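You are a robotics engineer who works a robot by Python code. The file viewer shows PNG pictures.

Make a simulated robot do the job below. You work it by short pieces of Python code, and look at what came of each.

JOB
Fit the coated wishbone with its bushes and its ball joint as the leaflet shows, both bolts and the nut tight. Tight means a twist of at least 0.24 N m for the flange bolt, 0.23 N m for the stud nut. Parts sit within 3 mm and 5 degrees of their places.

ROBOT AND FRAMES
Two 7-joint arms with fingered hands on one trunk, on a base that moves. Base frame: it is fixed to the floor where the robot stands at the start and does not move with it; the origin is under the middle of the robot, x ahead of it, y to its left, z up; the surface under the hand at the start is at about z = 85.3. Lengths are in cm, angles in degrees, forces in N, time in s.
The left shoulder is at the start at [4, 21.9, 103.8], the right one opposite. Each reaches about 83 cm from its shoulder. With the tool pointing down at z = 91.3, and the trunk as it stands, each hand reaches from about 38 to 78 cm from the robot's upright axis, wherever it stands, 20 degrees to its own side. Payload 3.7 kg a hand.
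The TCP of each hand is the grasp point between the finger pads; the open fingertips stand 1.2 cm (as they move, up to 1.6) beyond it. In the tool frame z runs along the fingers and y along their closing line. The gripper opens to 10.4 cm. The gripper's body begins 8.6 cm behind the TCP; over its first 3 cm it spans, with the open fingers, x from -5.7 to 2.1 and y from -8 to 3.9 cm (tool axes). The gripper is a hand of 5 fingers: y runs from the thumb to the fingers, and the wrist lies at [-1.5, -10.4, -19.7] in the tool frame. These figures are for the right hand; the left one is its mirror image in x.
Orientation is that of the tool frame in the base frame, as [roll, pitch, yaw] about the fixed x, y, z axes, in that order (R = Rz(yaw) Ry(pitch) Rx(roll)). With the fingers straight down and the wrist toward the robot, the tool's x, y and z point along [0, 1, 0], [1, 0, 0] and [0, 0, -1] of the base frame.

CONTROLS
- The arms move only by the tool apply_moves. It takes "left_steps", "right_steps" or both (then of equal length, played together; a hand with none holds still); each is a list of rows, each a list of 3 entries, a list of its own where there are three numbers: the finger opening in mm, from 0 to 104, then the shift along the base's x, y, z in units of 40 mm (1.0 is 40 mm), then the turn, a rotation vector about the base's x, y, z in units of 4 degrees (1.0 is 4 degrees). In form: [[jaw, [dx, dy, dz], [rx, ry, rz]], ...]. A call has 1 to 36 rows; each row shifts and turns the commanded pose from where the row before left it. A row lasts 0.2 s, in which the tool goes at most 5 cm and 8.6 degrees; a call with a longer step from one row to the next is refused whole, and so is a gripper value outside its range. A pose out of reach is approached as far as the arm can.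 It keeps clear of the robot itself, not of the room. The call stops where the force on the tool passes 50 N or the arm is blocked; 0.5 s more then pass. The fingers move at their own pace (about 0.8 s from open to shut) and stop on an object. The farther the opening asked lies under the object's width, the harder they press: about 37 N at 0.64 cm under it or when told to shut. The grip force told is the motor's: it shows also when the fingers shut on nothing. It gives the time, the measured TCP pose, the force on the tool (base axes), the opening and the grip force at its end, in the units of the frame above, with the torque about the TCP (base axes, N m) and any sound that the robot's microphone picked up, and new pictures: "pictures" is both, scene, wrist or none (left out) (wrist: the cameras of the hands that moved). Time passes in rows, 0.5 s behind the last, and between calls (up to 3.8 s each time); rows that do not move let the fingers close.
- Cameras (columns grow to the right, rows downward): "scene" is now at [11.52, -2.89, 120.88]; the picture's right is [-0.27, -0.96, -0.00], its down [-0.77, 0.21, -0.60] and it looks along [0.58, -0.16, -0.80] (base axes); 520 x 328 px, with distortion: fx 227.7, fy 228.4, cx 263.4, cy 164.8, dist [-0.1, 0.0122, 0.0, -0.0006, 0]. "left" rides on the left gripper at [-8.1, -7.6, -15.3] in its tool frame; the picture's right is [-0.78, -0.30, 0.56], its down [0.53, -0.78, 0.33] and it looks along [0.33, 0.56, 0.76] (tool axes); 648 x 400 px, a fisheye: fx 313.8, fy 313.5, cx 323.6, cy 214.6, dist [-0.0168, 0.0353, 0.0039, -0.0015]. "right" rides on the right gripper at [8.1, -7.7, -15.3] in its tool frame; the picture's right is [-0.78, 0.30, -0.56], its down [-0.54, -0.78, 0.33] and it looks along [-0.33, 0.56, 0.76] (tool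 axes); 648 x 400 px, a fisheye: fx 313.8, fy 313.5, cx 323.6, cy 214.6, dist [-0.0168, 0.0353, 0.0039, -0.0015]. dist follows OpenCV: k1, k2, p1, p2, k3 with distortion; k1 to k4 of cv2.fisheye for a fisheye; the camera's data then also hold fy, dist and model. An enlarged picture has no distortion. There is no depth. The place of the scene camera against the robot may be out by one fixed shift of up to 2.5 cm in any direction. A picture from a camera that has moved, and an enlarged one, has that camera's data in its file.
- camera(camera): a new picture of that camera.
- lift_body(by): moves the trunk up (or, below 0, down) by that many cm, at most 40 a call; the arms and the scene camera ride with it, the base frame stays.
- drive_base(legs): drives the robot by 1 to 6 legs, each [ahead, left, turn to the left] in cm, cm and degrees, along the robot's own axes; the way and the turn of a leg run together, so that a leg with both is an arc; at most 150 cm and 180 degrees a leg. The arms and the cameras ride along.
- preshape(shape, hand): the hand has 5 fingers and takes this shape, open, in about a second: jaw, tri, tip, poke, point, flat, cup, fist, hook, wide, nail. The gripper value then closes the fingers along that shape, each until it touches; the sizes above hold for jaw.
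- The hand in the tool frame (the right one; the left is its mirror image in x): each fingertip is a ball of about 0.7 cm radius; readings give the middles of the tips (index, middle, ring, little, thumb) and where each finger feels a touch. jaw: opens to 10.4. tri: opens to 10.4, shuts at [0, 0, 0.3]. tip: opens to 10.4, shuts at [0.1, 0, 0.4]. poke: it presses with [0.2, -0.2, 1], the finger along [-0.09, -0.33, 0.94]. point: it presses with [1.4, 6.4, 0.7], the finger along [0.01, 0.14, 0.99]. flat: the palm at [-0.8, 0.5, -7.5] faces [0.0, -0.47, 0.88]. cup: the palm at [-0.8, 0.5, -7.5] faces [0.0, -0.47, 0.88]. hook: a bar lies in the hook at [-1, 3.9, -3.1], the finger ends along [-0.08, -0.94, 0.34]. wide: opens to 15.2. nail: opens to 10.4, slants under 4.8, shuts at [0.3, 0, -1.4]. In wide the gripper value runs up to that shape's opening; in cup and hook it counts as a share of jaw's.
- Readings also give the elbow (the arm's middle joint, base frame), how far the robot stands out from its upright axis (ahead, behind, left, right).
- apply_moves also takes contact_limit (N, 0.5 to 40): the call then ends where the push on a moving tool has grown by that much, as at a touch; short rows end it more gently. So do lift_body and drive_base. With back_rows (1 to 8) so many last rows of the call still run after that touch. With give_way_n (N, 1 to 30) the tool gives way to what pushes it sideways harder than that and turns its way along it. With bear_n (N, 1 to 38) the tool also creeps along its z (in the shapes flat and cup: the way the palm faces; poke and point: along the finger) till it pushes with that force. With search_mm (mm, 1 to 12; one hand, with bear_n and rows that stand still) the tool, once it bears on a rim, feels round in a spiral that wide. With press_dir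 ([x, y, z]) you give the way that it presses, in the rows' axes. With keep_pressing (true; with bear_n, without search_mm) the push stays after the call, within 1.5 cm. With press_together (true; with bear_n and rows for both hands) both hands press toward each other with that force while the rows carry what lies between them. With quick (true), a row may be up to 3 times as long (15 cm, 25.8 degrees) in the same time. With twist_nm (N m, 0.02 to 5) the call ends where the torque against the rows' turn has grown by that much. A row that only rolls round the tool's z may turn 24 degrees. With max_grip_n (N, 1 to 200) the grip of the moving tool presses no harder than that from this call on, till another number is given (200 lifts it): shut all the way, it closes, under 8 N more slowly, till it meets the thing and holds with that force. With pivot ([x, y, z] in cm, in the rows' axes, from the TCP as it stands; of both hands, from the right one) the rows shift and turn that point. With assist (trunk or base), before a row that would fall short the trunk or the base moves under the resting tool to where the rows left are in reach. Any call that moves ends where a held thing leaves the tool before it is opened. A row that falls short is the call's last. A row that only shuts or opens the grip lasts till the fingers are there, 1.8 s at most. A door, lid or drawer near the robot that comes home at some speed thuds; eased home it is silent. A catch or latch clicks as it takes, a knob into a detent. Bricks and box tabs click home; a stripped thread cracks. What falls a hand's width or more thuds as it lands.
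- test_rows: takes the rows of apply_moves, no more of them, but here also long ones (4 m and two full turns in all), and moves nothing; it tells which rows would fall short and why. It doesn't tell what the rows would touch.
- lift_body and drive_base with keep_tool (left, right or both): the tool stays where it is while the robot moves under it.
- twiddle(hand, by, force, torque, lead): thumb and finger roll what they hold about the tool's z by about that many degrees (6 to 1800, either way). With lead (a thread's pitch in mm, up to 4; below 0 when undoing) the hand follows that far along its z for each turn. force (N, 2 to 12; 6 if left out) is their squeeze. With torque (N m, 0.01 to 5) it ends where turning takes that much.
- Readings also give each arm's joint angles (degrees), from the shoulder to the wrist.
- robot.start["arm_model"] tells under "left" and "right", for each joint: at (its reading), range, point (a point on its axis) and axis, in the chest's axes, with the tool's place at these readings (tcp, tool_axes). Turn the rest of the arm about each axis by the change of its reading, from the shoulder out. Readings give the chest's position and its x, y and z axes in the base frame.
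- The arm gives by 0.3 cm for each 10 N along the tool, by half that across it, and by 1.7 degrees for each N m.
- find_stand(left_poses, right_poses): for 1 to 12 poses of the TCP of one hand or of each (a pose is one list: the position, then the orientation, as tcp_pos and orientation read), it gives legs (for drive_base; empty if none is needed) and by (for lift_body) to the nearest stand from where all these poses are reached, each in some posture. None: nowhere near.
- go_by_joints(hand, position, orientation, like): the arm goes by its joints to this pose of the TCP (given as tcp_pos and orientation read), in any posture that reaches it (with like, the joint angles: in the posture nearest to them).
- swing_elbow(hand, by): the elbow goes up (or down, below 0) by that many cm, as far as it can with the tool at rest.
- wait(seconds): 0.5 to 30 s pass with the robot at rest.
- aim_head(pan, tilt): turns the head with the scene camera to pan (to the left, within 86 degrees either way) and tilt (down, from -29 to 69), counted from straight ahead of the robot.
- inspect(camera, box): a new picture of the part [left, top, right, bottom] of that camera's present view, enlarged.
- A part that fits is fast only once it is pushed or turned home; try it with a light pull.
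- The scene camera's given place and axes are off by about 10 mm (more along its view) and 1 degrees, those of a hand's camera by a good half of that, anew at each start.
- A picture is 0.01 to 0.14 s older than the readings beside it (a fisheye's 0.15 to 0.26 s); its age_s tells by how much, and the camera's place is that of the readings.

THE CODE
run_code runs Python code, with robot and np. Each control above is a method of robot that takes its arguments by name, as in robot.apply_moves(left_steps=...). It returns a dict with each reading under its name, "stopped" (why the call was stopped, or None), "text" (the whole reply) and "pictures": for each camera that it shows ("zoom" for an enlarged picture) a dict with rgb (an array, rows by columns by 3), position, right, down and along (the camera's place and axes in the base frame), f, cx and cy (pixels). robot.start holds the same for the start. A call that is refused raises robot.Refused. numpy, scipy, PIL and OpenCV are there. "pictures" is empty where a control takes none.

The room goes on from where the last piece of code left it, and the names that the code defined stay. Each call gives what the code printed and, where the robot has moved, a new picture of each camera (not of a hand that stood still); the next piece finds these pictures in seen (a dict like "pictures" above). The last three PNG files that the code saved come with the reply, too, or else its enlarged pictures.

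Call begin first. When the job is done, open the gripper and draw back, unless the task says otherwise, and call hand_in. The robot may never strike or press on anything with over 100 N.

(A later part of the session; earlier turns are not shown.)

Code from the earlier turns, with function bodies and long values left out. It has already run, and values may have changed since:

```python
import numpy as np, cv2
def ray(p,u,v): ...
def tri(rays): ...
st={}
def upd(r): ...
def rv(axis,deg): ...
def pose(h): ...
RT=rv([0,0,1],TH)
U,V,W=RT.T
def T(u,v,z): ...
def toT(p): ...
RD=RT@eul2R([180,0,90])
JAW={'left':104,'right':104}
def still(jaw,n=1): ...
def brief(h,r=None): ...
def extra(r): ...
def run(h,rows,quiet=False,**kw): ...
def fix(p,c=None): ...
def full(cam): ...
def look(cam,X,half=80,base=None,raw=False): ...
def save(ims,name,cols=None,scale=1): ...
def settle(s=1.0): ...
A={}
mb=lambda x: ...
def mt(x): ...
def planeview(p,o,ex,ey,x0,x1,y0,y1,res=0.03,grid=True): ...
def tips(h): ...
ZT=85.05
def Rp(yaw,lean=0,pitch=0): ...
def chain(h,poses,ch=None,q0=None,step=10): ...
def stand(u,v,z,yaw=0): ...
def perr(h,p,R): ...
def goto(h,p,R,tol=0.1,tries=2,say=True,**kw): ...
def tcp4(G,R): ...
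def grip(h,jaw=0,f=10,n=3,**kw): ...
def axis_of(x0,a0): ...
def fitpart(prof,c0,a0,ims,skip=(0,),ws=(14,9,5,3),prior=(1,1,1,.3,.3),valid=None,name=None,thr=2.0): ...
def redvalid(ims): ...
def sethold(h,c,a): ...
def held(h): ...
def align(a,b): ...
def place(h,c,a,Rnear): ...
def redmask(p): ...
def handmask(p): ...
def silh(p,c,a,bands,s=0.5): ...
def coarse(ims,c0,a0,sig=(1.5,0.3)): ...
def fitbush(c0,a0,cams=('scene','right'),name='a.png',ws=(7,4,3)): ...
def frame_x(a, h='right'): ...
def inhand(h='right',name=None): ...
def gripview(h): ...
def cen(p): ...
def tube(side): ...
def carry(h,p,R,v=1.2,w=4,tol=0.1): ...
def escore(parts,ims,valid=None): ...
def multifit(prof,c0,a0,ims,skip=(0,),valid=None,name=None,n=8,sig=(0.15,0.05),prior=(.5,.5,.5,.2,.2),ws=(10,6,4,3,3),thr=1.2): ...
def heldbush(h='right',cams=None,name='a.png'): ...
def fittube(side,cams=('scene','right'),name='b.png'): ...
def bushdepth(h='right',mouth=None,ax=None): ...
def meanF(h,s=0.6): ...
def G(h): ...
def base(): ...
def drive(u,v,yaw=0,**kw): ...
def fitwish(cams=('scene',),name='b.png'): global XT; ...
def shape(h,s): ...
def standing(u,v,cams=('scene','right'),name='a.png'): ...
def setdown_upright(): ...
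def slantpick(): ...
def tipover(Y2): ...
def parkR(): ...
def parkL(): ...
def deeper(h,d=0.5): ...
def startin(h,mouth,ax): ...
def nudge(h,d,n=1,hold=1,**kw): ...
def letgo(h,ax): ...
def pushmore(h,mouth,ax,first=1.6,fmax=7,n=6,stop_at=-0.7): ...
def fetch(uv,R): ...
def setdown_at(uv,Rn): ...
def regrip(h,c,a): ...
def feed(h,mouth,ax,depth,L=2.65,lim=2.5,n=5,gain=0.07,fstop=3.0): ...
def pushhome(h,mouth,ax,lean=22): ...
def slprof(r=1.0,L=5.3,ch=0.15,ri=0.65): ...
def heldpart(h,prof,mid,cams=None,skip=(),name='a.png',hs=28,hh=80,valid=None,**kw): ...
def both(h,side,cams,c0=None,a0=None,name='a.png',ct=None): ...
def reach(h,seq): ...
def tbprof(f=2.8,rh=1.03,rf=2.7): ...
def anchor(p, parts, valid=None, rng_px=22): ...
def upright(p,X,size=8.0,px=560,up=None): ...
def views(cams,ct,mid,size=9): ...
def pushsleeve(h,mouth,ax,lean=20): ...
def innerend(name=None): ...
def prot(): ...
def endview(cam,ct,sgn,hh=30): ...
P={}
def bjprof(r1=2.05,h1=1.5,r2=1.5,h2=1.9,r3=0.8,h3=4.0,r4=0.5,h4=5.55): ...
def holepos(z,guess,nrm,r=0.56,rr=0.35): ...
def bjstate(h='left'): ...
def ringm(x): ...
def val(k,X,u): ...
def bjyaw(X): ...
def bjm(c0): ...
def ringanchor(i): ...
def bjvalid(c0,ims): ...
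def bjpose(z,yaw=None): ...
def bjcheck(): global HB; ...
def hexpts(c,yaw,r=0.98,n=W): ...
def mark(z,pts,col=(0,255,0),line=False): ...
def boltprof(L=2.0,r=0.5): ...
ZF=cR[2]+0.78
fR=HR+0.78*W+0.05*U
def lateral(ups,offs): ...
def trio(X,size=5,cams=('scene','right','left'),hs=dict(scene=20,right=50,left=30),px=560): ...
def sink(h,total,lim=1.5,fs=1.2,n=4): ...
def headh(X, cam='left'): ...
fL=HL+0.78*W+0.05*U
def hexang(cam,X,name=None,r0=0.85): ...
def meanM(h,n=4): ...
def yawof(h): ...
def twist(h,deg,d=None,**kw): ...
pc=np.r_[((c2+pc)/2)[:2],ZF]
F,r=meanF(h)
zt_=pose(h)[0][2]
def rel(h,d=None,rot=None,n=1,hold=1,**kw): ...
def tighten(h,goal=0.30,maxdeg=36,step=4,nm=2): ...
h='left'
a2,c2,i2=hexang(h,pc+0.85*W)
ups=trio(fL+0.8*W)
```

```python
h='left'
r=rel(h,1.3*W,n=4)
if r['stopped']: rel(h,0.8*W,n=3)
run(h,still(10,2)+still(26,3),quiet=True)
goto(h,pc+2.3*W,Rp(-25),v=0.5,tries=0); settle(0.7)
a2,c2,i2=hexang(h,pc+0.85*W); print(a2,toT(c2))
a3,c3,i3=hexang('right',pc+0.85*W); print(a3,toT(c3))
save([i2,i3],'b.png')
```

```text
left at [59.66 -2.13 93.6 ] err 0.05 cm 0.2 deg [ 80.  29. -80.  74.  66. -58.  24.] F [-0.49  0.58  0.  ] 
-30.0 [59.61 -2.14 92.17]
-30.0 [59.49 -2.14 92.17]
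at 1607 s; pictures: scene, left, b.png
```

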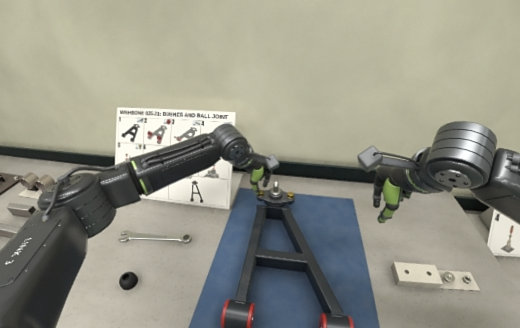

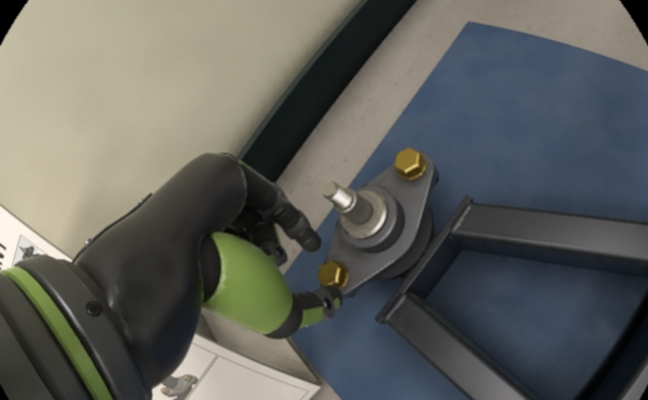

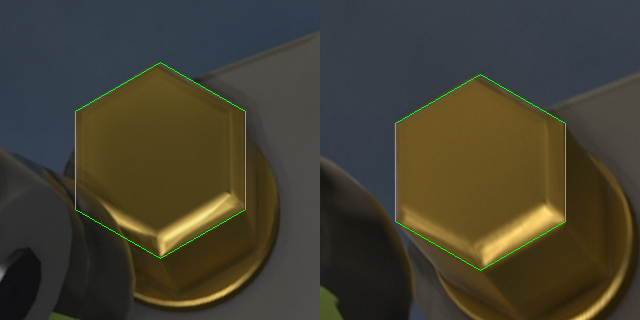

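```python
def Rpit(yaw,pit): return rv(W,yaw)@Rp(0,0,pit)
def centre(h,n=3):
    for k in range(n):
        F,r=meanF(h); tp=np.array(st[h+'_fingertips']); R=pose(h)[1]; Fl=F-(F@W)*W; ym=(tp[0,1]+tp[4,1])/2
        print('   centre: F',toT(F),'pinch middle y %.2f'%ym,tp[0],tp[4])
        if np.linalg.norm(Fl)<1.2: break
        rel(h,np.clip(Fl*0.04,-0.15,0.15))
h='left'
pc=np.r_[c2[:2],ZF]
goto(h,pc+1.7*W,Rpit(-40,5),v=0.5,tol=0.08,jaw=22)
r=nudge(h,-0.9*W,n=10,hold=0,contact_limit=1.5,quiet=True); F,r=meanF(h); print('TCP above flange %.2f'%(pose(h)[0][2]-ZF),toT(F),r.get('left_touch'))
rel(h,0.12*W); rel(h,None,11*W,n=2); print(yawof(h),(tips(h)[[0,4]]-pc)@RT)
grip(h,0,12,n=4); centre(h); grip(h,0,37,n=4)
M,F,r=meanM(h,2); print(M@W,toT(F),r.get('left_touch'))
```

```text
left at [59.68 -2.16 93.14] err 0.14 cm 0.4 deg [ 76.  31. -76.  73.  77. -50.  -0.] F [-1.18 -0.26  0.3 ] 
TCP above flange 0.83 [0.2  0.11 0.28] None
-29.00000000000001 [[ 1.55 -1.    0.74]
 [-1.66  0.77  0.55]]
left t 1615.6 T [59.67 -2.1  92.32] F [0.22 1.32 0.2 ] M [ 0.02 -0.02  0.03] open 1.27 grip 11.8 z [ 0.08 -0.04 -1.  ] y [ 0.87 -0.48  0.09] stop None
   > left_mean force: [-0.23, 0.74, 0.33]
   > left_touch: [[-0.2, 0.84, 0.31], -, -, -, [0.0, -0.96, 0.36]]
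   > right_mean force: [-0.09, 0.14, 0.13]
   > left joints allow a turn about the tool's z of: [60.0, -120.0]
   tips [-0.19, 1.25, 0.39] [-0.15, -1.37, 0.32]
   centre: F [-0.53  2.29  0.19] pinch middle y -0.06 [-0.19  1.25  0.39] [-0.15 -1.37  0.32]
   centre: F [0.66 2.07 0.45] pinch middle y -0.05 [-0.19  1.25  0.39] [-0.13 -1.35  0.31]
   centre: F [0.27 0.21 0.44] pinch middle y -0.03 [-0.26  1.3   0.41] [-0.13 -1.35  0.31]
left t 1619.3 T [59.6  -2.1  92.11] F [-2.78  0.2   0.  ] M [-0.    0.07 -0.01] open 0.97 grip 36.1 z [ 0.07 -0.04 -1.  ] y [ 0.87 -0.49  0.08] stop None
   > left_mean force: [-0.77, 0.0, 0.53]
   > left_touch: [[-0.06, 0.91, 0.31], -, -, -, [0.06, -0.97, 0.47]]
   > right_mean force: [0.26, 0.09, -0.24]
   > left joints allow a turn about the tool's z of: [60.0, -120.0]
   tips [-0.06, 1.18, 0.45] [-0.09, -1.31, 0.19]
-0.005000000000000001 [-2.55 -0.05  0.18] [[-0.12, 0.91, 0.34], None, None, None, [0.03, -1.05, 0.48]]
at 1620 s; pictures: scene, left
```

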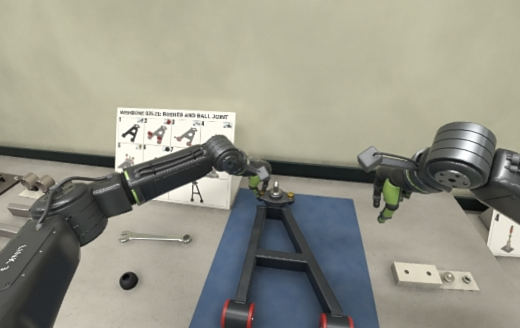

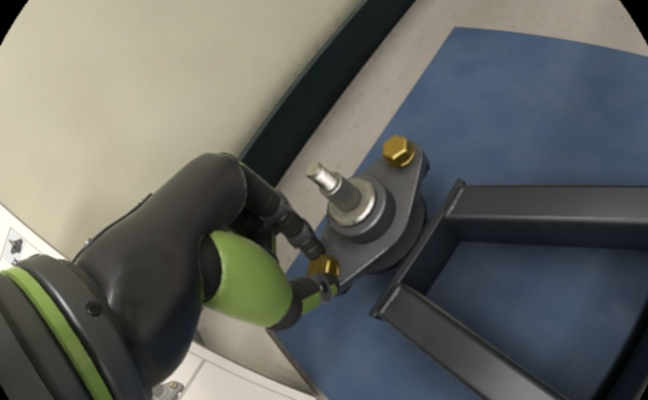

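```python
h='left'
r=rel(h,-0.03*U,-24*W,n=4,hold=0); M=np.array(r[h+'_ft_torque']); print('Mz',M@W,r['stopped'],r.get('left_touch'),st['left_fingertips'][0],st['left_fingertips'][4],st['left_opening']); extra(r)
if not r['stopped'] and st['left_opening']>0.5:
    M,F,r=meanM(h,2); print('Mz',M@W,toT(F))
if st['left_opening']>0.5:
    rel(h,None,12*W,n=2,hold=0); run(h,still(18,3),quiet=True); rel(h,0.3*W,12*W,n=2); run(h,still(24,2),quiet=True); rel(h,1.2*W,n=3)
else:
    r=rel(h,1.3*W,n=4); rel(h,0.5*W,20*W,n=4); run(h,still(10,2)+still(26,3),quiet=True)
settle(0.7)
a2,c2,i2=hexang(h,pc+0.85*W); print(a2,toT(c2))
a3,c3,i3=hexang('right',pc+0.85*W); print(a3,toT(c3))
save([i2,i3],'b.png')
```

```text
Mz 0.14 None [[-0.21, 1.04, 0.31], None, None, None, [-0.47, -1.1, 0.73]] [0.0, 1.45, 0.41] [-0.68, -1.11, 0.18] 1.07
   > left_touch: [[-0.21, 1.04, 0.31], -, -, -, [-0.47, -1.1, 0.73]]
   > left joints allow a turn about the tool's z of: [40.0, -140.0]
Mz 0.2 [2.57 4.18 0.28]
-30.0 [59.65 -2.08 92.17]
-30.0 [59.49 -2.14 92.17]
at 1629 s; pictures: scene, left, b.png
```

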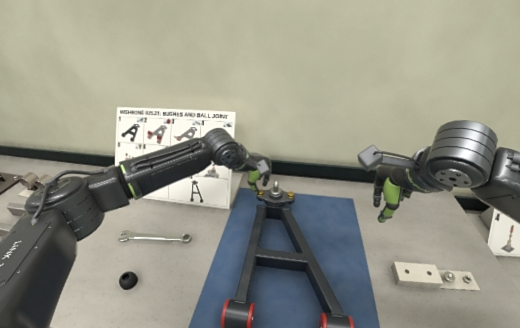

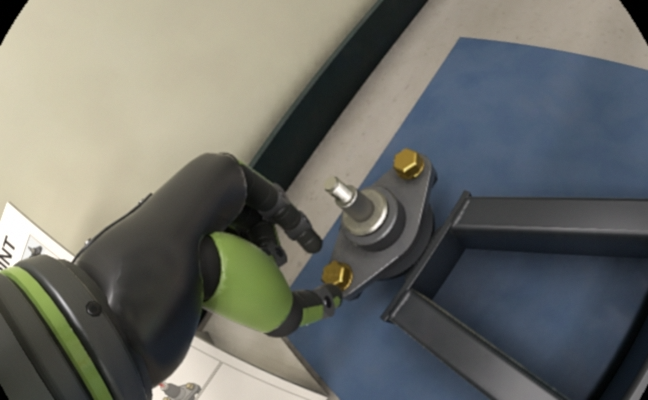

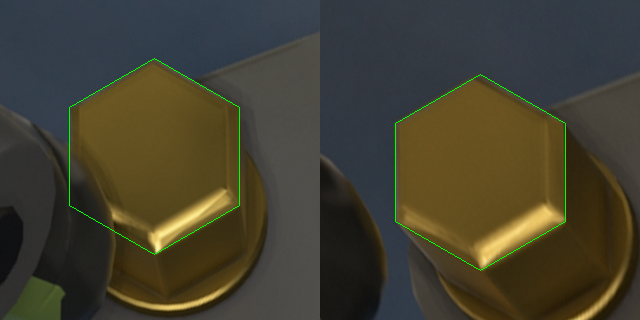

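```python
h='left'
pc=np.r_[c2[:2],ZF]
goto(h,pc+1.6*W,Rpit(-36,2),v=0.5,tol=0.08,jaw=20)
def touchdown(h,dmax=1.2,f=0.9):
    r=nudge(h,-dmax*W,n=int(dmax/0.09),hold=0,contact_limit=1.5,quiet=True)
    for k in range(4):
        F,r=meanF(h)
        if F@W>f: break
        rel(h,-0.06*W)
    print('touch: TCP',toT(pose(h)[0]),toT(F),r.get(h+'_touch')); return F
touchdown(h,0.8)
rel(h,0.07*W,7*W,n=2)
grip(h,0,12,n=4); centre(h,2); grip(h,0,37,n=4)
M,F,r=meanM(h,2); print(M@W,toT(F),r.get('left_touch'))
```

```text
left at [59.68 -2.05 92.83] err 0.09 cm 0.7 deg [ 79.  30. -80.  72.  74. -52.   7.] F [-0.45 -0.24  0.7 ] 
touch: TCP [59.7  -2.3  92.21] [-0.62 -0.1   1.06] [[-0.22, 1.88, 1.32], None, None, None, None]
left t 1637.1 T [59.68 -2.31 92.24] F [ 1.01 -0.22  0.9 ] M [ 0.02 -0.01 -0.01] open 0.97 grip 12.5 z [ 0.03 -0.01 -1.  ] y [ 0.88 -0.48  0.03] stop None
   > left_mean force: [0.05, 0.35, 0.77]
   > left_touch: [[-0.06, 0.77, 0.52], -, -, -, [-0.02, -0.98, 0.31]]
   > right_mean force: [0.1, 0.25, 0.06]
   > left joints allow a turn about the tool's z of: [60.0, -110.0]
   tips [-0.17, 1.1, 0.36] [0.0, -1.62, 0.3]
   centre: F [0.17 0.13 0.33] pinch middle y -0.26 [-0.17  1.1   0.36] [ 0.   -1.62  0.3 ]
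left t 1638.6 T [59.68 -2.2  92.29] F [-3.88  1.74  1.1 ] M [-0.05 -0.07  0.04] open 0.86 grip 36.9 z [ 0.03 -0.02 -1.  ] y [ 0.88 -0.48  0.04] stop None
   > left_mean force: [-1.36, 1.83, 0.36]
   > left_touch: [[-0.05, 0.87, 0.42], -, -, -, [-0.01, -0.74, 0.22]]
   > right_mean force: [0.13, 0.03, -0.25]
   > left joints allow a turn about the tool's z of: [60.0, -110.0]
   tips [-0.1, 1.18, 0.39] [0.06, -1.31, 0.16]
0.005 [-3.91  2.35  0.76] [[-0.06, 0.88, 0.55], None, None, None, [0.03, -0.88, 0.23]]
at 1640 s; pictures: scene, left
```

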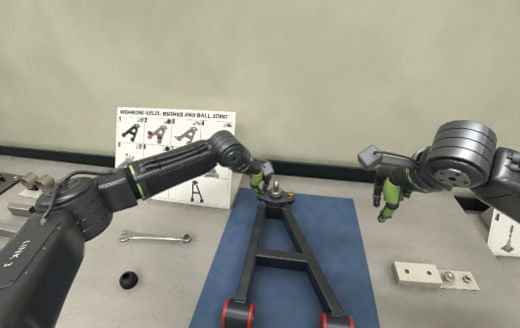

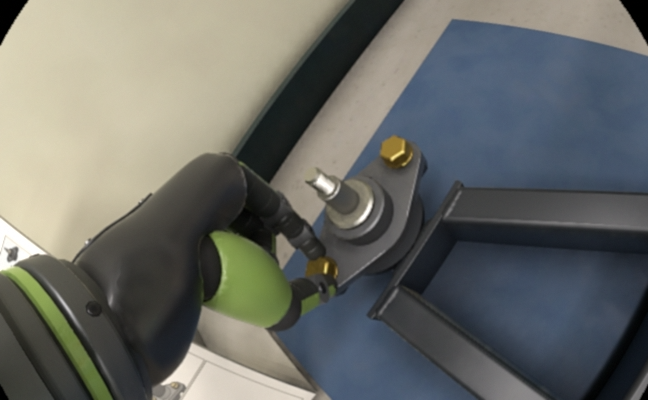

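```python
def quickturn(h,deg,n=4,back=None):
    r=rel(h,None,-deg*W,n=n,hold=0); M=np.array(r[h+'_ft_torque']); print('Mz',M@W,'F',toT(r[h+'_ft_force']),r['stopped'],r.get(h+'_touch'),st[h+'_fingertips'][0],st[h+'_fingertips'][4],st[h+'_opening'])
    for l in r['text'].split('\n'):
        if 'heard' in l: print('   >',l)
    ok=lambda: st[h+'_opening']>0.5 and st[h+'_grip_force']>10
    if not r['stopped'] and ok():
        M,F,r=meanM(h,2); print('Mz',M@W,toT(F),r.get(h+'_touch'))
    if ok():
        rel(h,None,12*W,n=2,hold=0); run(h,still(18,3),quiet=True); rel(h,0.3*W,(deg-12)*W,n=3); run(h,still(24,2),quiet=True); rel(h,1.2*W,n=3)
    else:
        print('slipped'); r=rel(h,1.3*W,n=4); rel(h,0.5*W,deg*W,n=4); run(h,still(10,2)+still(26,3),quiet=True)
    settle(0.7)
h='left'
rel(h,-0.12*pose(h)[1][:,1],hold=0)
quickturn(h,26)
a2,c2,i2=hexang(h,pc+0.85*W); print(a2,toT(c2))
a3,c3,i3=hexang('right',pc+0.85*W); print(a3,toT(c3))
save([i2,i3],'b.png')
```

```text
Mz 0.12 F [1.55 3.82 0.3 ] None [[-0.2, 1.07, 0.4], None, None, None, [-0.65, -0.68, 0.25]] [0.1, 1.42, 0.43] [-0.66, -1.07, 0.22] 0.95
Mz 0.15 [ 0.44  4.06 -0.19] [[-0.23, 1.06, 0.41], None, None, None, [-0.6, -0.61, 0.21]]
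-30.0 [59.91 -2.38 92.17]
-30.0 [59.71 -2.22 92.17]
at 1650 s; pictures: scene, left, b.png
```

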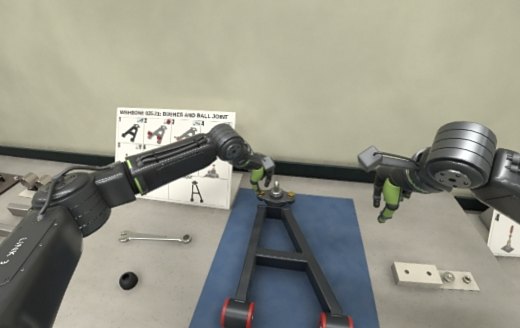

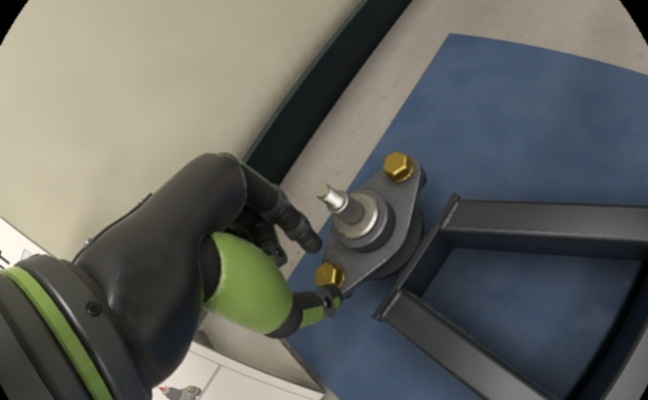

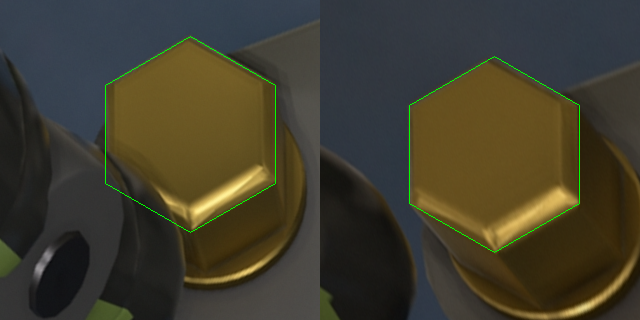

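```python
h='left'
pc=np.r_[(0.5*c2+0.5*c3)[:2],ZF]
goto(h,pc+1.7*W,Rpit(28,2),v=0.5,tol=0.08,jaw=20)
touchdown(h,0.9)
rel(h,0.07*W)
grip(h,0,12,n=4); centre(h,2)
r=upd(robot.twiddle(hand=h,by=60,force=12,torque=0.32,lead=0.1)); brief(h,r); JAW[h]=st[h+'_opening']*10; print(yawof(h))
rel(h,1.5*W,n=3); run(h,still(24,2),quiet=True); settle(0.6)
a2,c2,i2=hexang(h,pc+0.85*W); print(a2,toT(c2))
a3,c3,i3=hexang('right',pc+0.85*W); print(a3,toT(c3))
save([i2,i3],'b.png')
```

```text
left at [59.78 -2.29 93.07] err 0.06 cm 0.1 deg [ 82.  17. -86.  72.  43. -85.  85.] F [0.29 0.4  0.2 ] 
touch: TCP [59.74 -2.36 92.51] [ 0.23 -0.09  1.05] [None, None, None, None, [-0.36, -2.06, 1.3]]
left t 1657.7 T [59.75 -2.45 92.42] F [-1.97 -0.39  0.2 ] M [0.02 0.02 0.02] open 1.32 grip 12.2 z [ 0.03  0.02 -1.  ] y [0.88 0.47 0.04] stop None
   > left_mean force: [-0.55, -0.03, 0.2]
   > left_touch: [[0.03, 1.13, 0.38], -, -, -, [-0.07, -0.56, 0.3]]
   > right_mean force: [0.01, 0.11, -0.18]
   > left joints allow a turn about the tool's z of: [110.0, -50.0]
   tips [0.06, 1.6, 0.39] [-0.08, -1.04, 0.3]
   centre: F [-1.87 -0.73  0.05] pinch middle y 0.28 [0.06 1.6  0.39] [-0.08 -1.04  0.3 ]
   centre: F [-1.8  -1.18  0.1 ] pinch middle y 0.28 [0.06 1.6  0.39] [-0.08 -1.04  0.3 ]
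left t 1671.2 T [59.55 -2.45 92.79] F [ 0.62 -0.33  0.  ] M [ 0.   -0.01  0.02] open 1.94 grip 0.1 z [ 0.03  0.02 -1.  ] y [0.88 0.47 0.04] stop None
   > fingers rolled: 59.0
   > strokes: 5
27.796333168327774
29.0 [59.99 -2.28 92.17]
-30.0 [59.71 -2.22 92.17]
at 1674 s; pictures: scene, left, b.png
```

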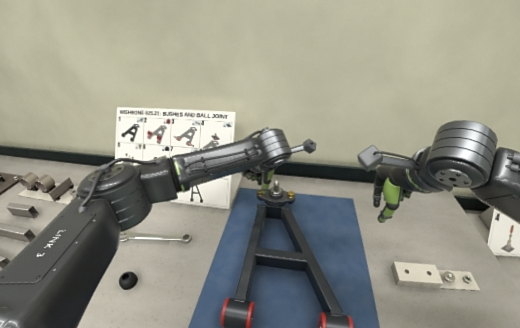

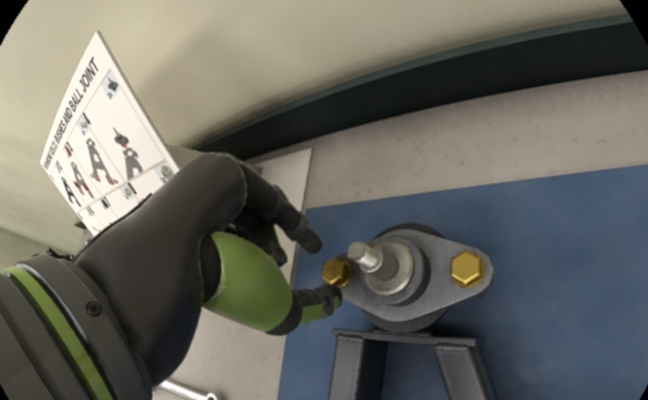

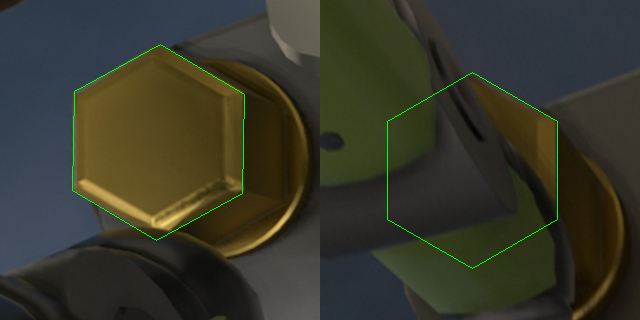

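```python
h='left'
rel(h,3*W,n=3); goto(h,T(57,2,101),Rp(10),tries=0,v=2); goto(h,T(42,12,104),RD,tries=0)
h='right'
goto(h,fR+10*W,Rp(0),tries=0,jaw=26); goto(h,fR+3.3*W+0.3*U,Rp(-5),v=1.5,tol=0.1); upd(robot.aim_head(pan=2,tilt=33)); settle(0.7)
aR,cRb,iR=hexang(h,fR+1.2*W+0.3*U); print(aR,toT(cRb))
aR2,cRb2,iR2=hexang('left',fR+1.2*W+0.3*U); print(aR2,toT(cRb2))
Xh,e=tri([(full(cm)['position'],(X-fix(full(cm))['position'])/np.linalg.norm(X-fix(full(cm))['position'])) for cm,X in(('right',cRb),('left',cRb2))]); print(toT(Xh),e)
save([iR,iR2],'b.png')
```

```text
left at [ 57.08   2.18 100.81] err 0.27 cm 0.4 deg [ 88.  32. -81.  87.  54. -82.  65.] F [ 1.13 -0.28 -0.7 ] 
left at [ 42.02  11.89 104.1 ] err 0.15 cm 0.5 deg [ 87.  64. -73. 123.  66. -83.  58.] F [0.29 0.09 0.1 ] 
right at [ 59.35 -10.99 101.35] err 0.13 cm 0.3 deg [ 84.   5. -72.  65.  47. -82.  56.] F [ 0.89  0.17 -0.3 ] 
right at [ 59.73 -11.22  94.65] err 0.18 cm 0.5 deg [ 79.   5. -76.  64.  42. -78.  63.] F [ 0.02 -0.41 -0.2 ] 
27.0 [ 59.7  -11.3   92.52]
27.0 [ 59.66 -11.3   92.52]
[ 59.72 -10.65  92.61] [0.037131422292243504, 0.03713142229224187]
at 1688 s; pictures: scene, right, left, b.png
```

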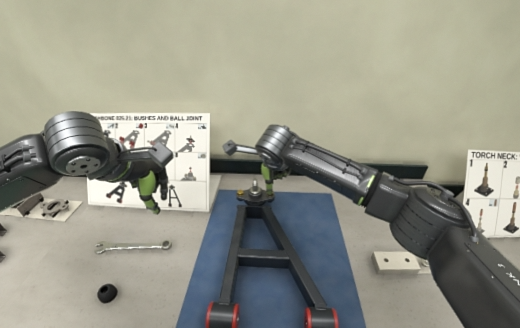

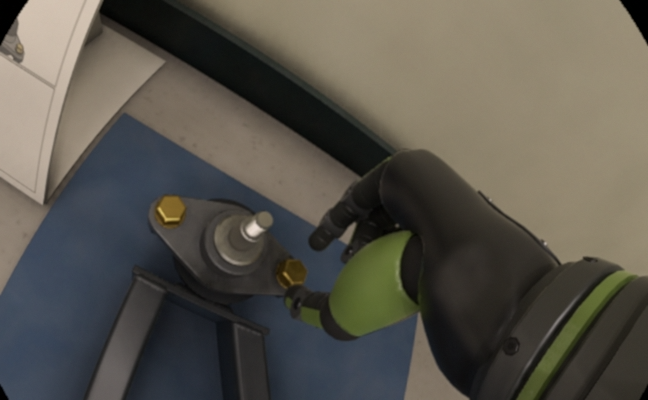

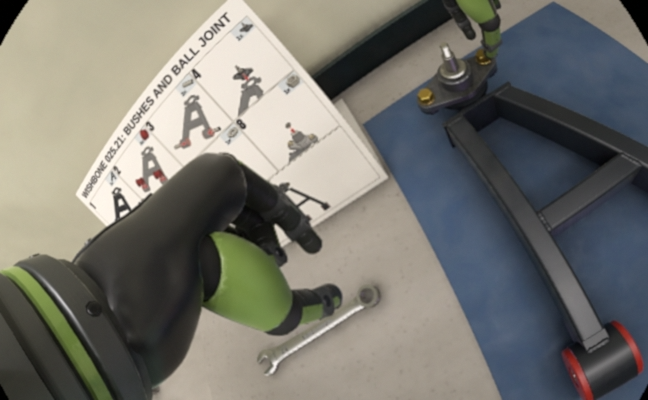

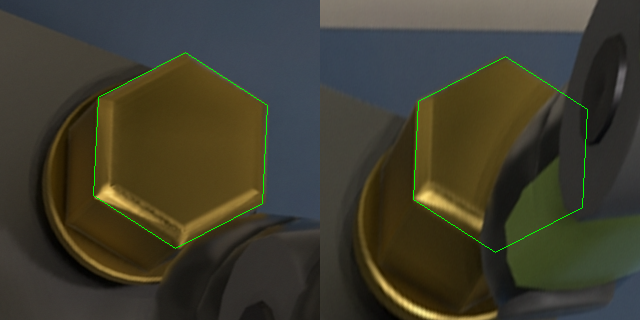

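```python
h='right'
pr=T(59.65,-11.25,ZF)
goto(h,pr+1.4*W,Rp(-5),v=0.4,tol=0.08,contact_limit=2.5,jaw=25)
grip(h,0,6,n=4); centre(h,2)
r=upd(robot.twiddle(hand=h,by=800,force=8,torque=0.12,lead=0.9)); brief(h,r); JAW[h]=st[h+'_opening']*10
settle(0.6); a0,c0,i0=hexang(h,pr+0.9*W); print(a0,toT(c0))
r=upd(robot.twiddle(hand=h,by=30,force=12,torque=0.12)); brief(h,r); JAW[h]=st[h+'_opening']*10
settle(0.6); a1,c1,i1=hexang(h,pr+0.9*W); print(a1,toT(c1))
save([i0,i1],'b.png'); save(trio(pr+0.8*W),'a.png')
```

```text
right at [ 59.54 -10.98  92.73] err 0.29 cm 0.4 deg [ 78.   5. -77.  63.  41. -77.  64.] F [-0.14 -0.57  0.5 ] 
right t 1692.6 T [ 59.58 -11.01  92.71] F [2.25 0.17 0.5 ] M [-0.01 -0.03 -0.02] open 1.63 grip 6.1 z [ 0.    0.01 -1.  ] y [ 1.   -0.09  0.  ] stop None
   > left_mean force: [0.12, 0.06, -0.15]
   > right_mean force: [0.74, -0.42, -0.07]
   > right_touch: [[0.01, 1.14, 0.47], -, -, -, [-0.14, -0.91, 0.35]]
   > right joints allow a turn about the tool's z of: [50.0, -80.0]
   tips [0.07, 1.59, 0.35] [0.01, -1.42, 0.3]
   centre: F [ 1.19 -0.17 -0.02] pinch middle y 0.09 [0.07 1.59 0.35] [ 0.01 -1.42  0.3 ]
   centre: F [ 0.82 -0.05  0.46] pinch middle y 0.03 [0.1  1.56 0.4 ] [-0.05 -1.51  0.3 ]
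right t 1734.6 T [ 59.67 -11.07  92.56] F [-0.82  0.27  0.4 ] M [ 0.   -0.01 -0.02] open 2.39 grip 0.0 z [-0.    0.01 -1.  ] y [ 1.   -0.09 -0.  ] stop None
   > fingers rolled: 799.0
   > strokes: 20
-22.0 [ 59.45 -11.23  92.22]
right t 1742.5 T [ 59.66 -11.09  92.54] F [-0.05  0.51  0.2 ] M [-0.01 -0.02  0.  ] open 2.05 grip 0.0 z [-0.    0.01 -1.  ] y [ 1.   -0.09 -0.  ] stop None
   > left_mean force: [-0.19, 0.01, -0.03]
   > right_mean force: [1.51, -0.87, 0.51]
   > fingers rolled: 31.0
   > strokes: 2
16.0 [ 59.45 -11.23  92.22]
at 1743 s; pictures: scene, right, b.png, a.png
```

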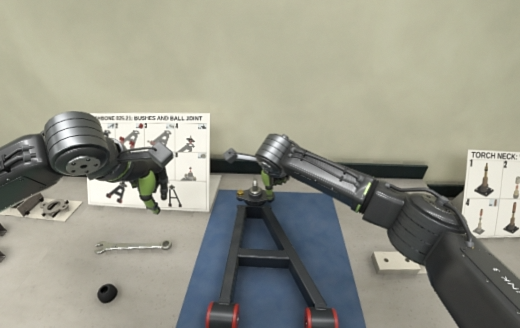

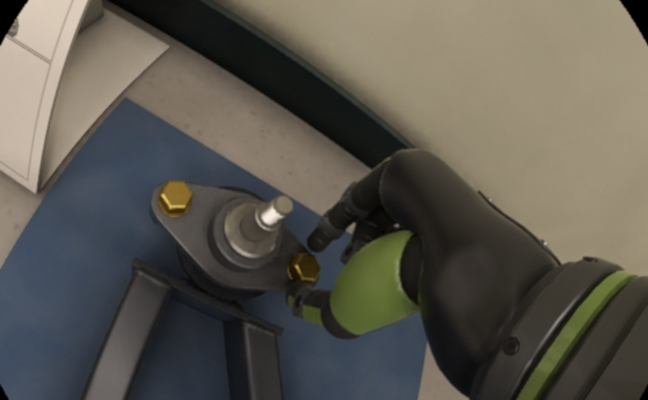

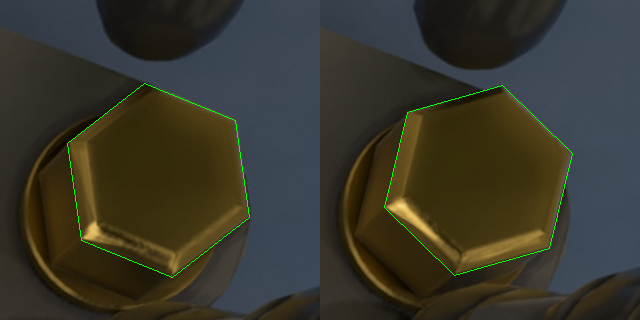

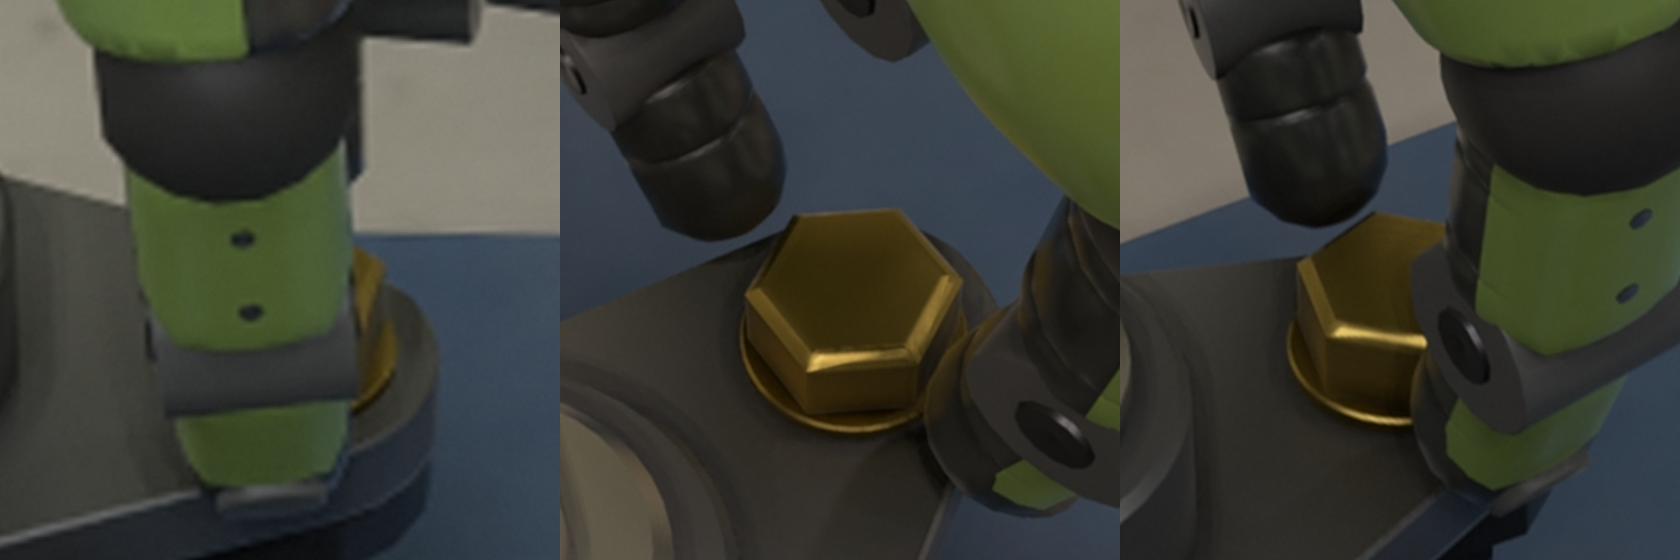

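```python
h='right'
rel(h,-0.08*V-0.05*U-0.03*W)
prev=a1; ims=[]
for k in range(6):
    r=upd(robot.twiddle(hand=h,by=35,force=12,torque=0.12)); JAW[h]=st[h+'_opening']*10
    settle(0.6); a1,c1,i1=hexang(h,pr+0.9*W); d=(prev-a1+5)%60-5; print(a1,'turned',d,toT(c1),r['stopped'],r.get('fingers rolled')); prev=a1; ims.append(i1)
    if d<4: break
save(ims,'b.png')
```

```text
16.0 turned 0.0 [ 59.59 -11.13  92.22] None 40.0
at 1753 s; pictures: scene, b.png
```

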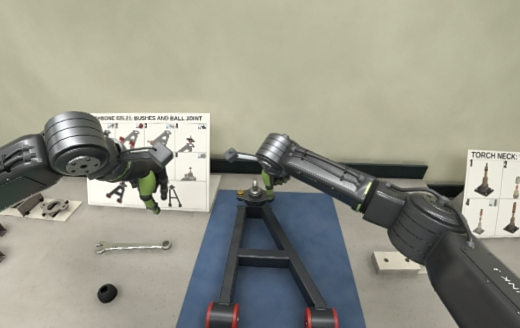

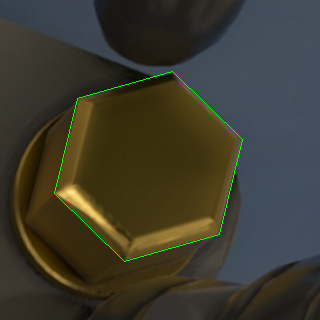

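```python
h='right'
run(h,still(26,2),quiet=True); rel(h,3*W,n=4); goto(h,T(57,-16,103),RD,tries=0,v=2); goto(h,T(38,-30,106),RD,tries=0)
goto('left',T(38,14,104),RD,tries=0)
drive(-14,10)
goto('left',T(44,42,98),Rp(0),tries=0,jaw=20); upd(robot.aim_head(pan=14,tilt=38)); settle(0.8)
SPc=T(43.5,26,ZT+0.5)
b=full('left'); A['l_sp2']=look('left',T(42.3,35,85.7),45,b); A['l_sp3']=look('left',SPc,130,b)
bs=full('scene'); A['s_sp2']=look('scene',T(42.3,35,85.7),20,bs); A['s_sp3']=look('scene',SPc,55,bs);A['s_sp4']=look('scene',SPc,20,bs)
A['r_sp3']=look('right',SPc,75)
save([A['l_sp2'],A['s_sp2'],A['s_sp4'],A['l_sp3'],A['s_sp3'],A['r_sp3']],'a.png',cols=3)
```

```text
right at [ 57.06 -16.09 103.09] err 0.14 cm 0.1 deg [ 84.  16. -71.  79.  49. -87.  58.] F [-0.14  0.79  0.  ] 
right at [ 37.81 -29.98 106.04] err 0.20 cm 0.1 deg [  81.   51.  -60.  132.   64. -101.   71.] F [-0.05 -0.54 -0.6 ] 
left at [ 37.78  13.95 104.  ] err 0.22 cm 0.2 deg [ 88.  73. -72. 132.  68. -83.  59.] F [-0.32  0.01 -0.3 ] 
base (array([-14.08,  10.18]), -0.3000000000000007) None
left at [43.97 41.81 98.  ] err 0.19 cm 0.4 deg [ 81.  58. -77.  93.  64. -66.  38.] F [ 0.29  0.4  -0.5 ]
at 1766 s; pictures: scene, right, left, a.png
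```

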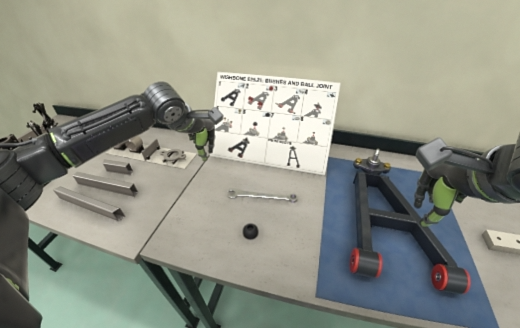

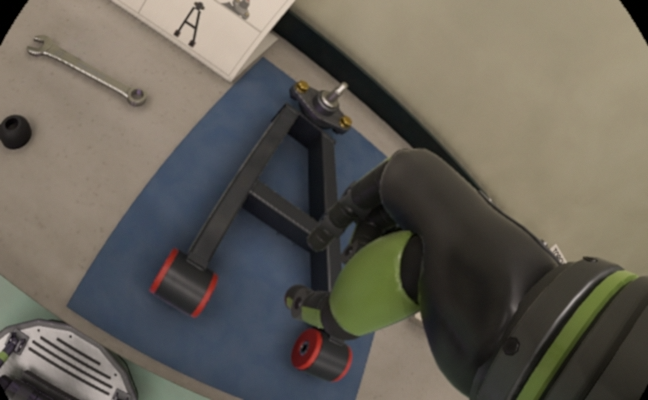

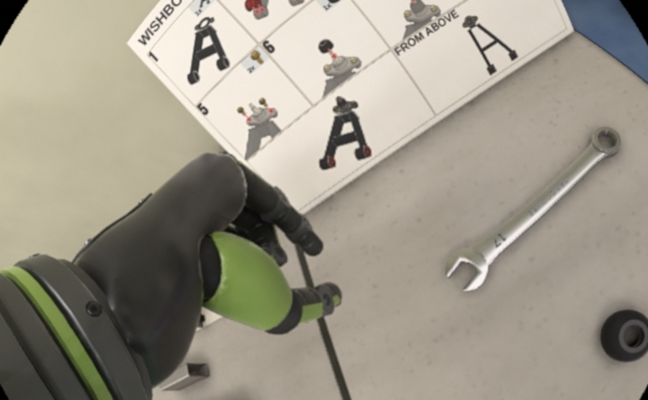

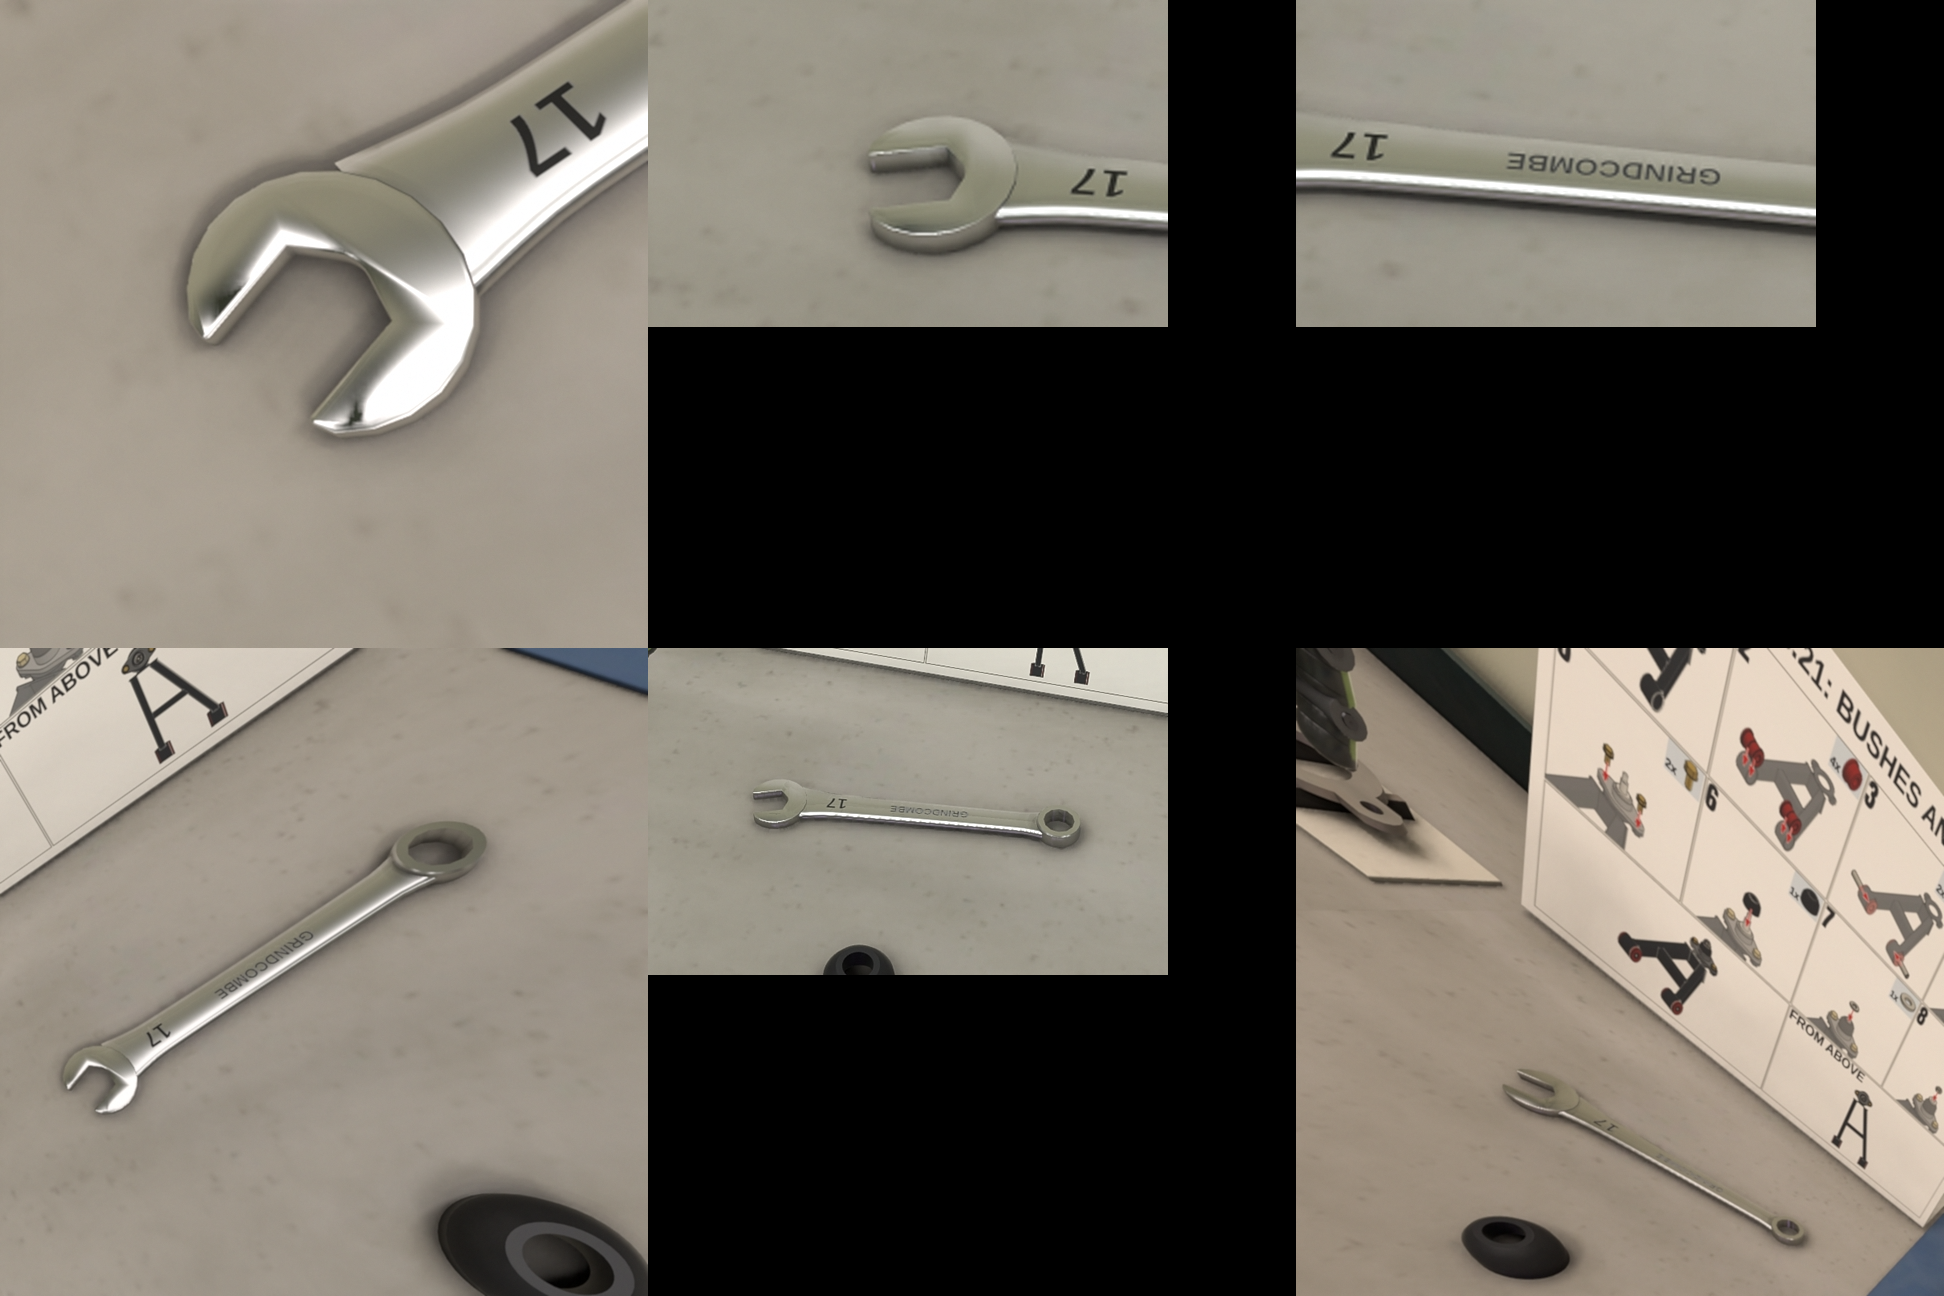

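```python
D=dict(tf=[('l_sp2',207,337),('s_sp2',869-648,153)],tn=[('l_sp2',315,421),('s_sp2',871-648,208)],cf=[('l_sp2',289,250),('s_sp2',947-648,148)],cn=[('l_sp2',391,321),('s_sp2',948-648,200)],
 rc=[('l_sp3',440,849-648),('s_sp3',1059-648,821-648),('r_sp3',1789-1296,1227-648)],g=[('l_sp3',308,937-648),('s_sp3',963-648,814-648)],n7=[('l_sp2',534,176),('s_sp2',1094-648,195)])
for n,pts in D.items():
    X,e=tri([ray(A[k],u,v) for k,u,v in pts]); P[n]=X; print(n,toT(X),np.round(e,2))
eS=rv(W,7.4)@V
save([planeview(A[k],T(43.45,25.8,ZT+0.68),-eS,np.cross(eS,W)*-1,-13,12,-3,3,res=0.02) for k in('l_sp3','s_sp3')],'a.png',cols=1)
save([planeview(A['l_sp2'],T(42.25,35.1,ZT+0.72),-eS,np.cross(eS,W)*-1,-3,4,-3,3,res=0.01)],'b.png')
```

```text
tf [42.43 36.3  85.81] [0.01 0.01]
tn [40.69 35.58 85.9 ] [0.02 0.02]
cf [43.04 34.58 85.79] [0.04 0.04]
cn [41.47 33.96 85.78] [0. 0.]
rc [44.37 16.37 86.21] [0.04 0.07 0.05]
g [43.62 22.45 86.14] [0.01 0.01]
n7 [42.61 31.   85.42] [0.26 0.26]
at 1766 s; pictures: a.png, b.png
```

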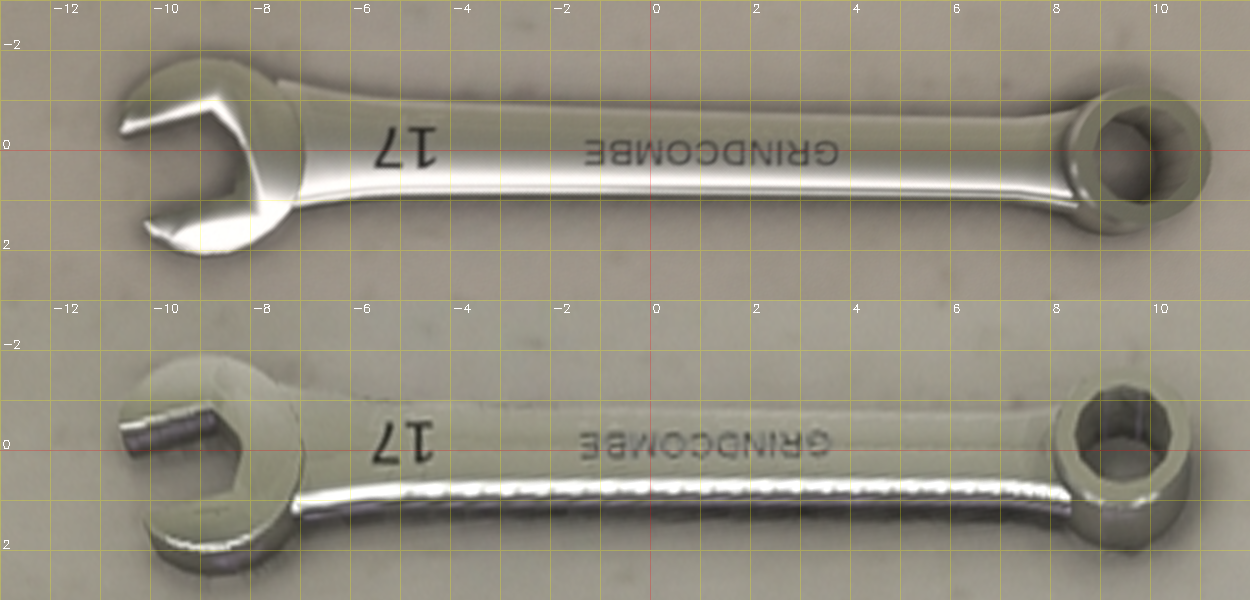

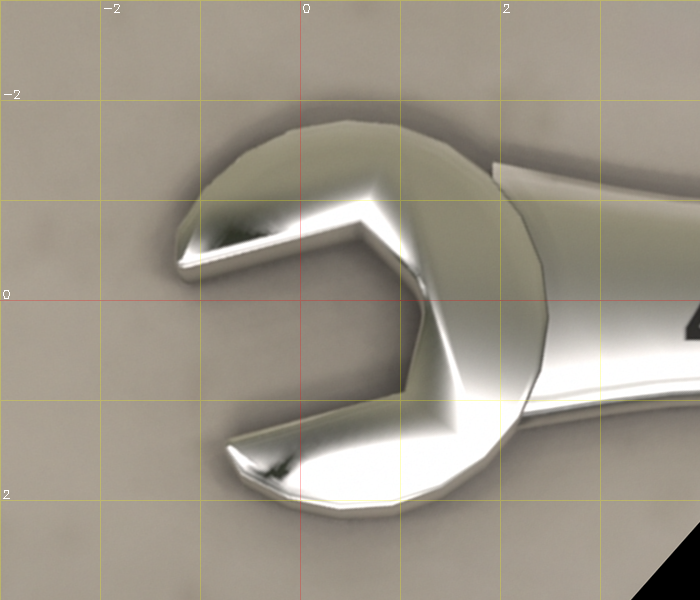

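```python
h='left'
SP0=T(43.45,25.8,ZT)+0.55*eS+0.03*np.cross(W,eS)   # pinch point on the bench
RS0=Rp(7.4); NML=np.array([-0.25,0,-1.45])
shape(h,'nail'); run(h,still(28,3),quiet=True)
goto(h,SP0+6*W-RS0@NML,RS0,tries=0)
goto(h,SP0+2.0*W-RS0@NML,RS0,v=1,tol=0.07); settle(0.6); print((tips(h)[[0,4]]-SP0)@RS0)
ups=trio(SP0+0.8*W,8,cams=('scene','left','right'))
for z in ups: mark(z,np.array([SP0+0.7*W+x*eS+y*np.cross(W,eS) for x,y in((-3,.8),(3,.85),(3,-.85),(-3,-.8),(-3,.8))]),line=True)
save(ups,'a.png')
```

```text
left at [43.38 26.45 89.7 ] err 0.18 cm 0.3 deg [ 74.  38. -82.  96.  43. -74.  70.] F [ 0.1   0.03 -0.2 ] 
left at [43.21 26.57 85.54] err 0.13 cm 0.5 deg [ 70.  38. -84.  94.  39. -69.  71.] F [-0.31  0.32 -0.7 ] 
[[ 0.05  1.99 -1.95]
 [ 0.12 -2.29 -2.05]]
at 1775 s; pictures: scene, left, a.png
```

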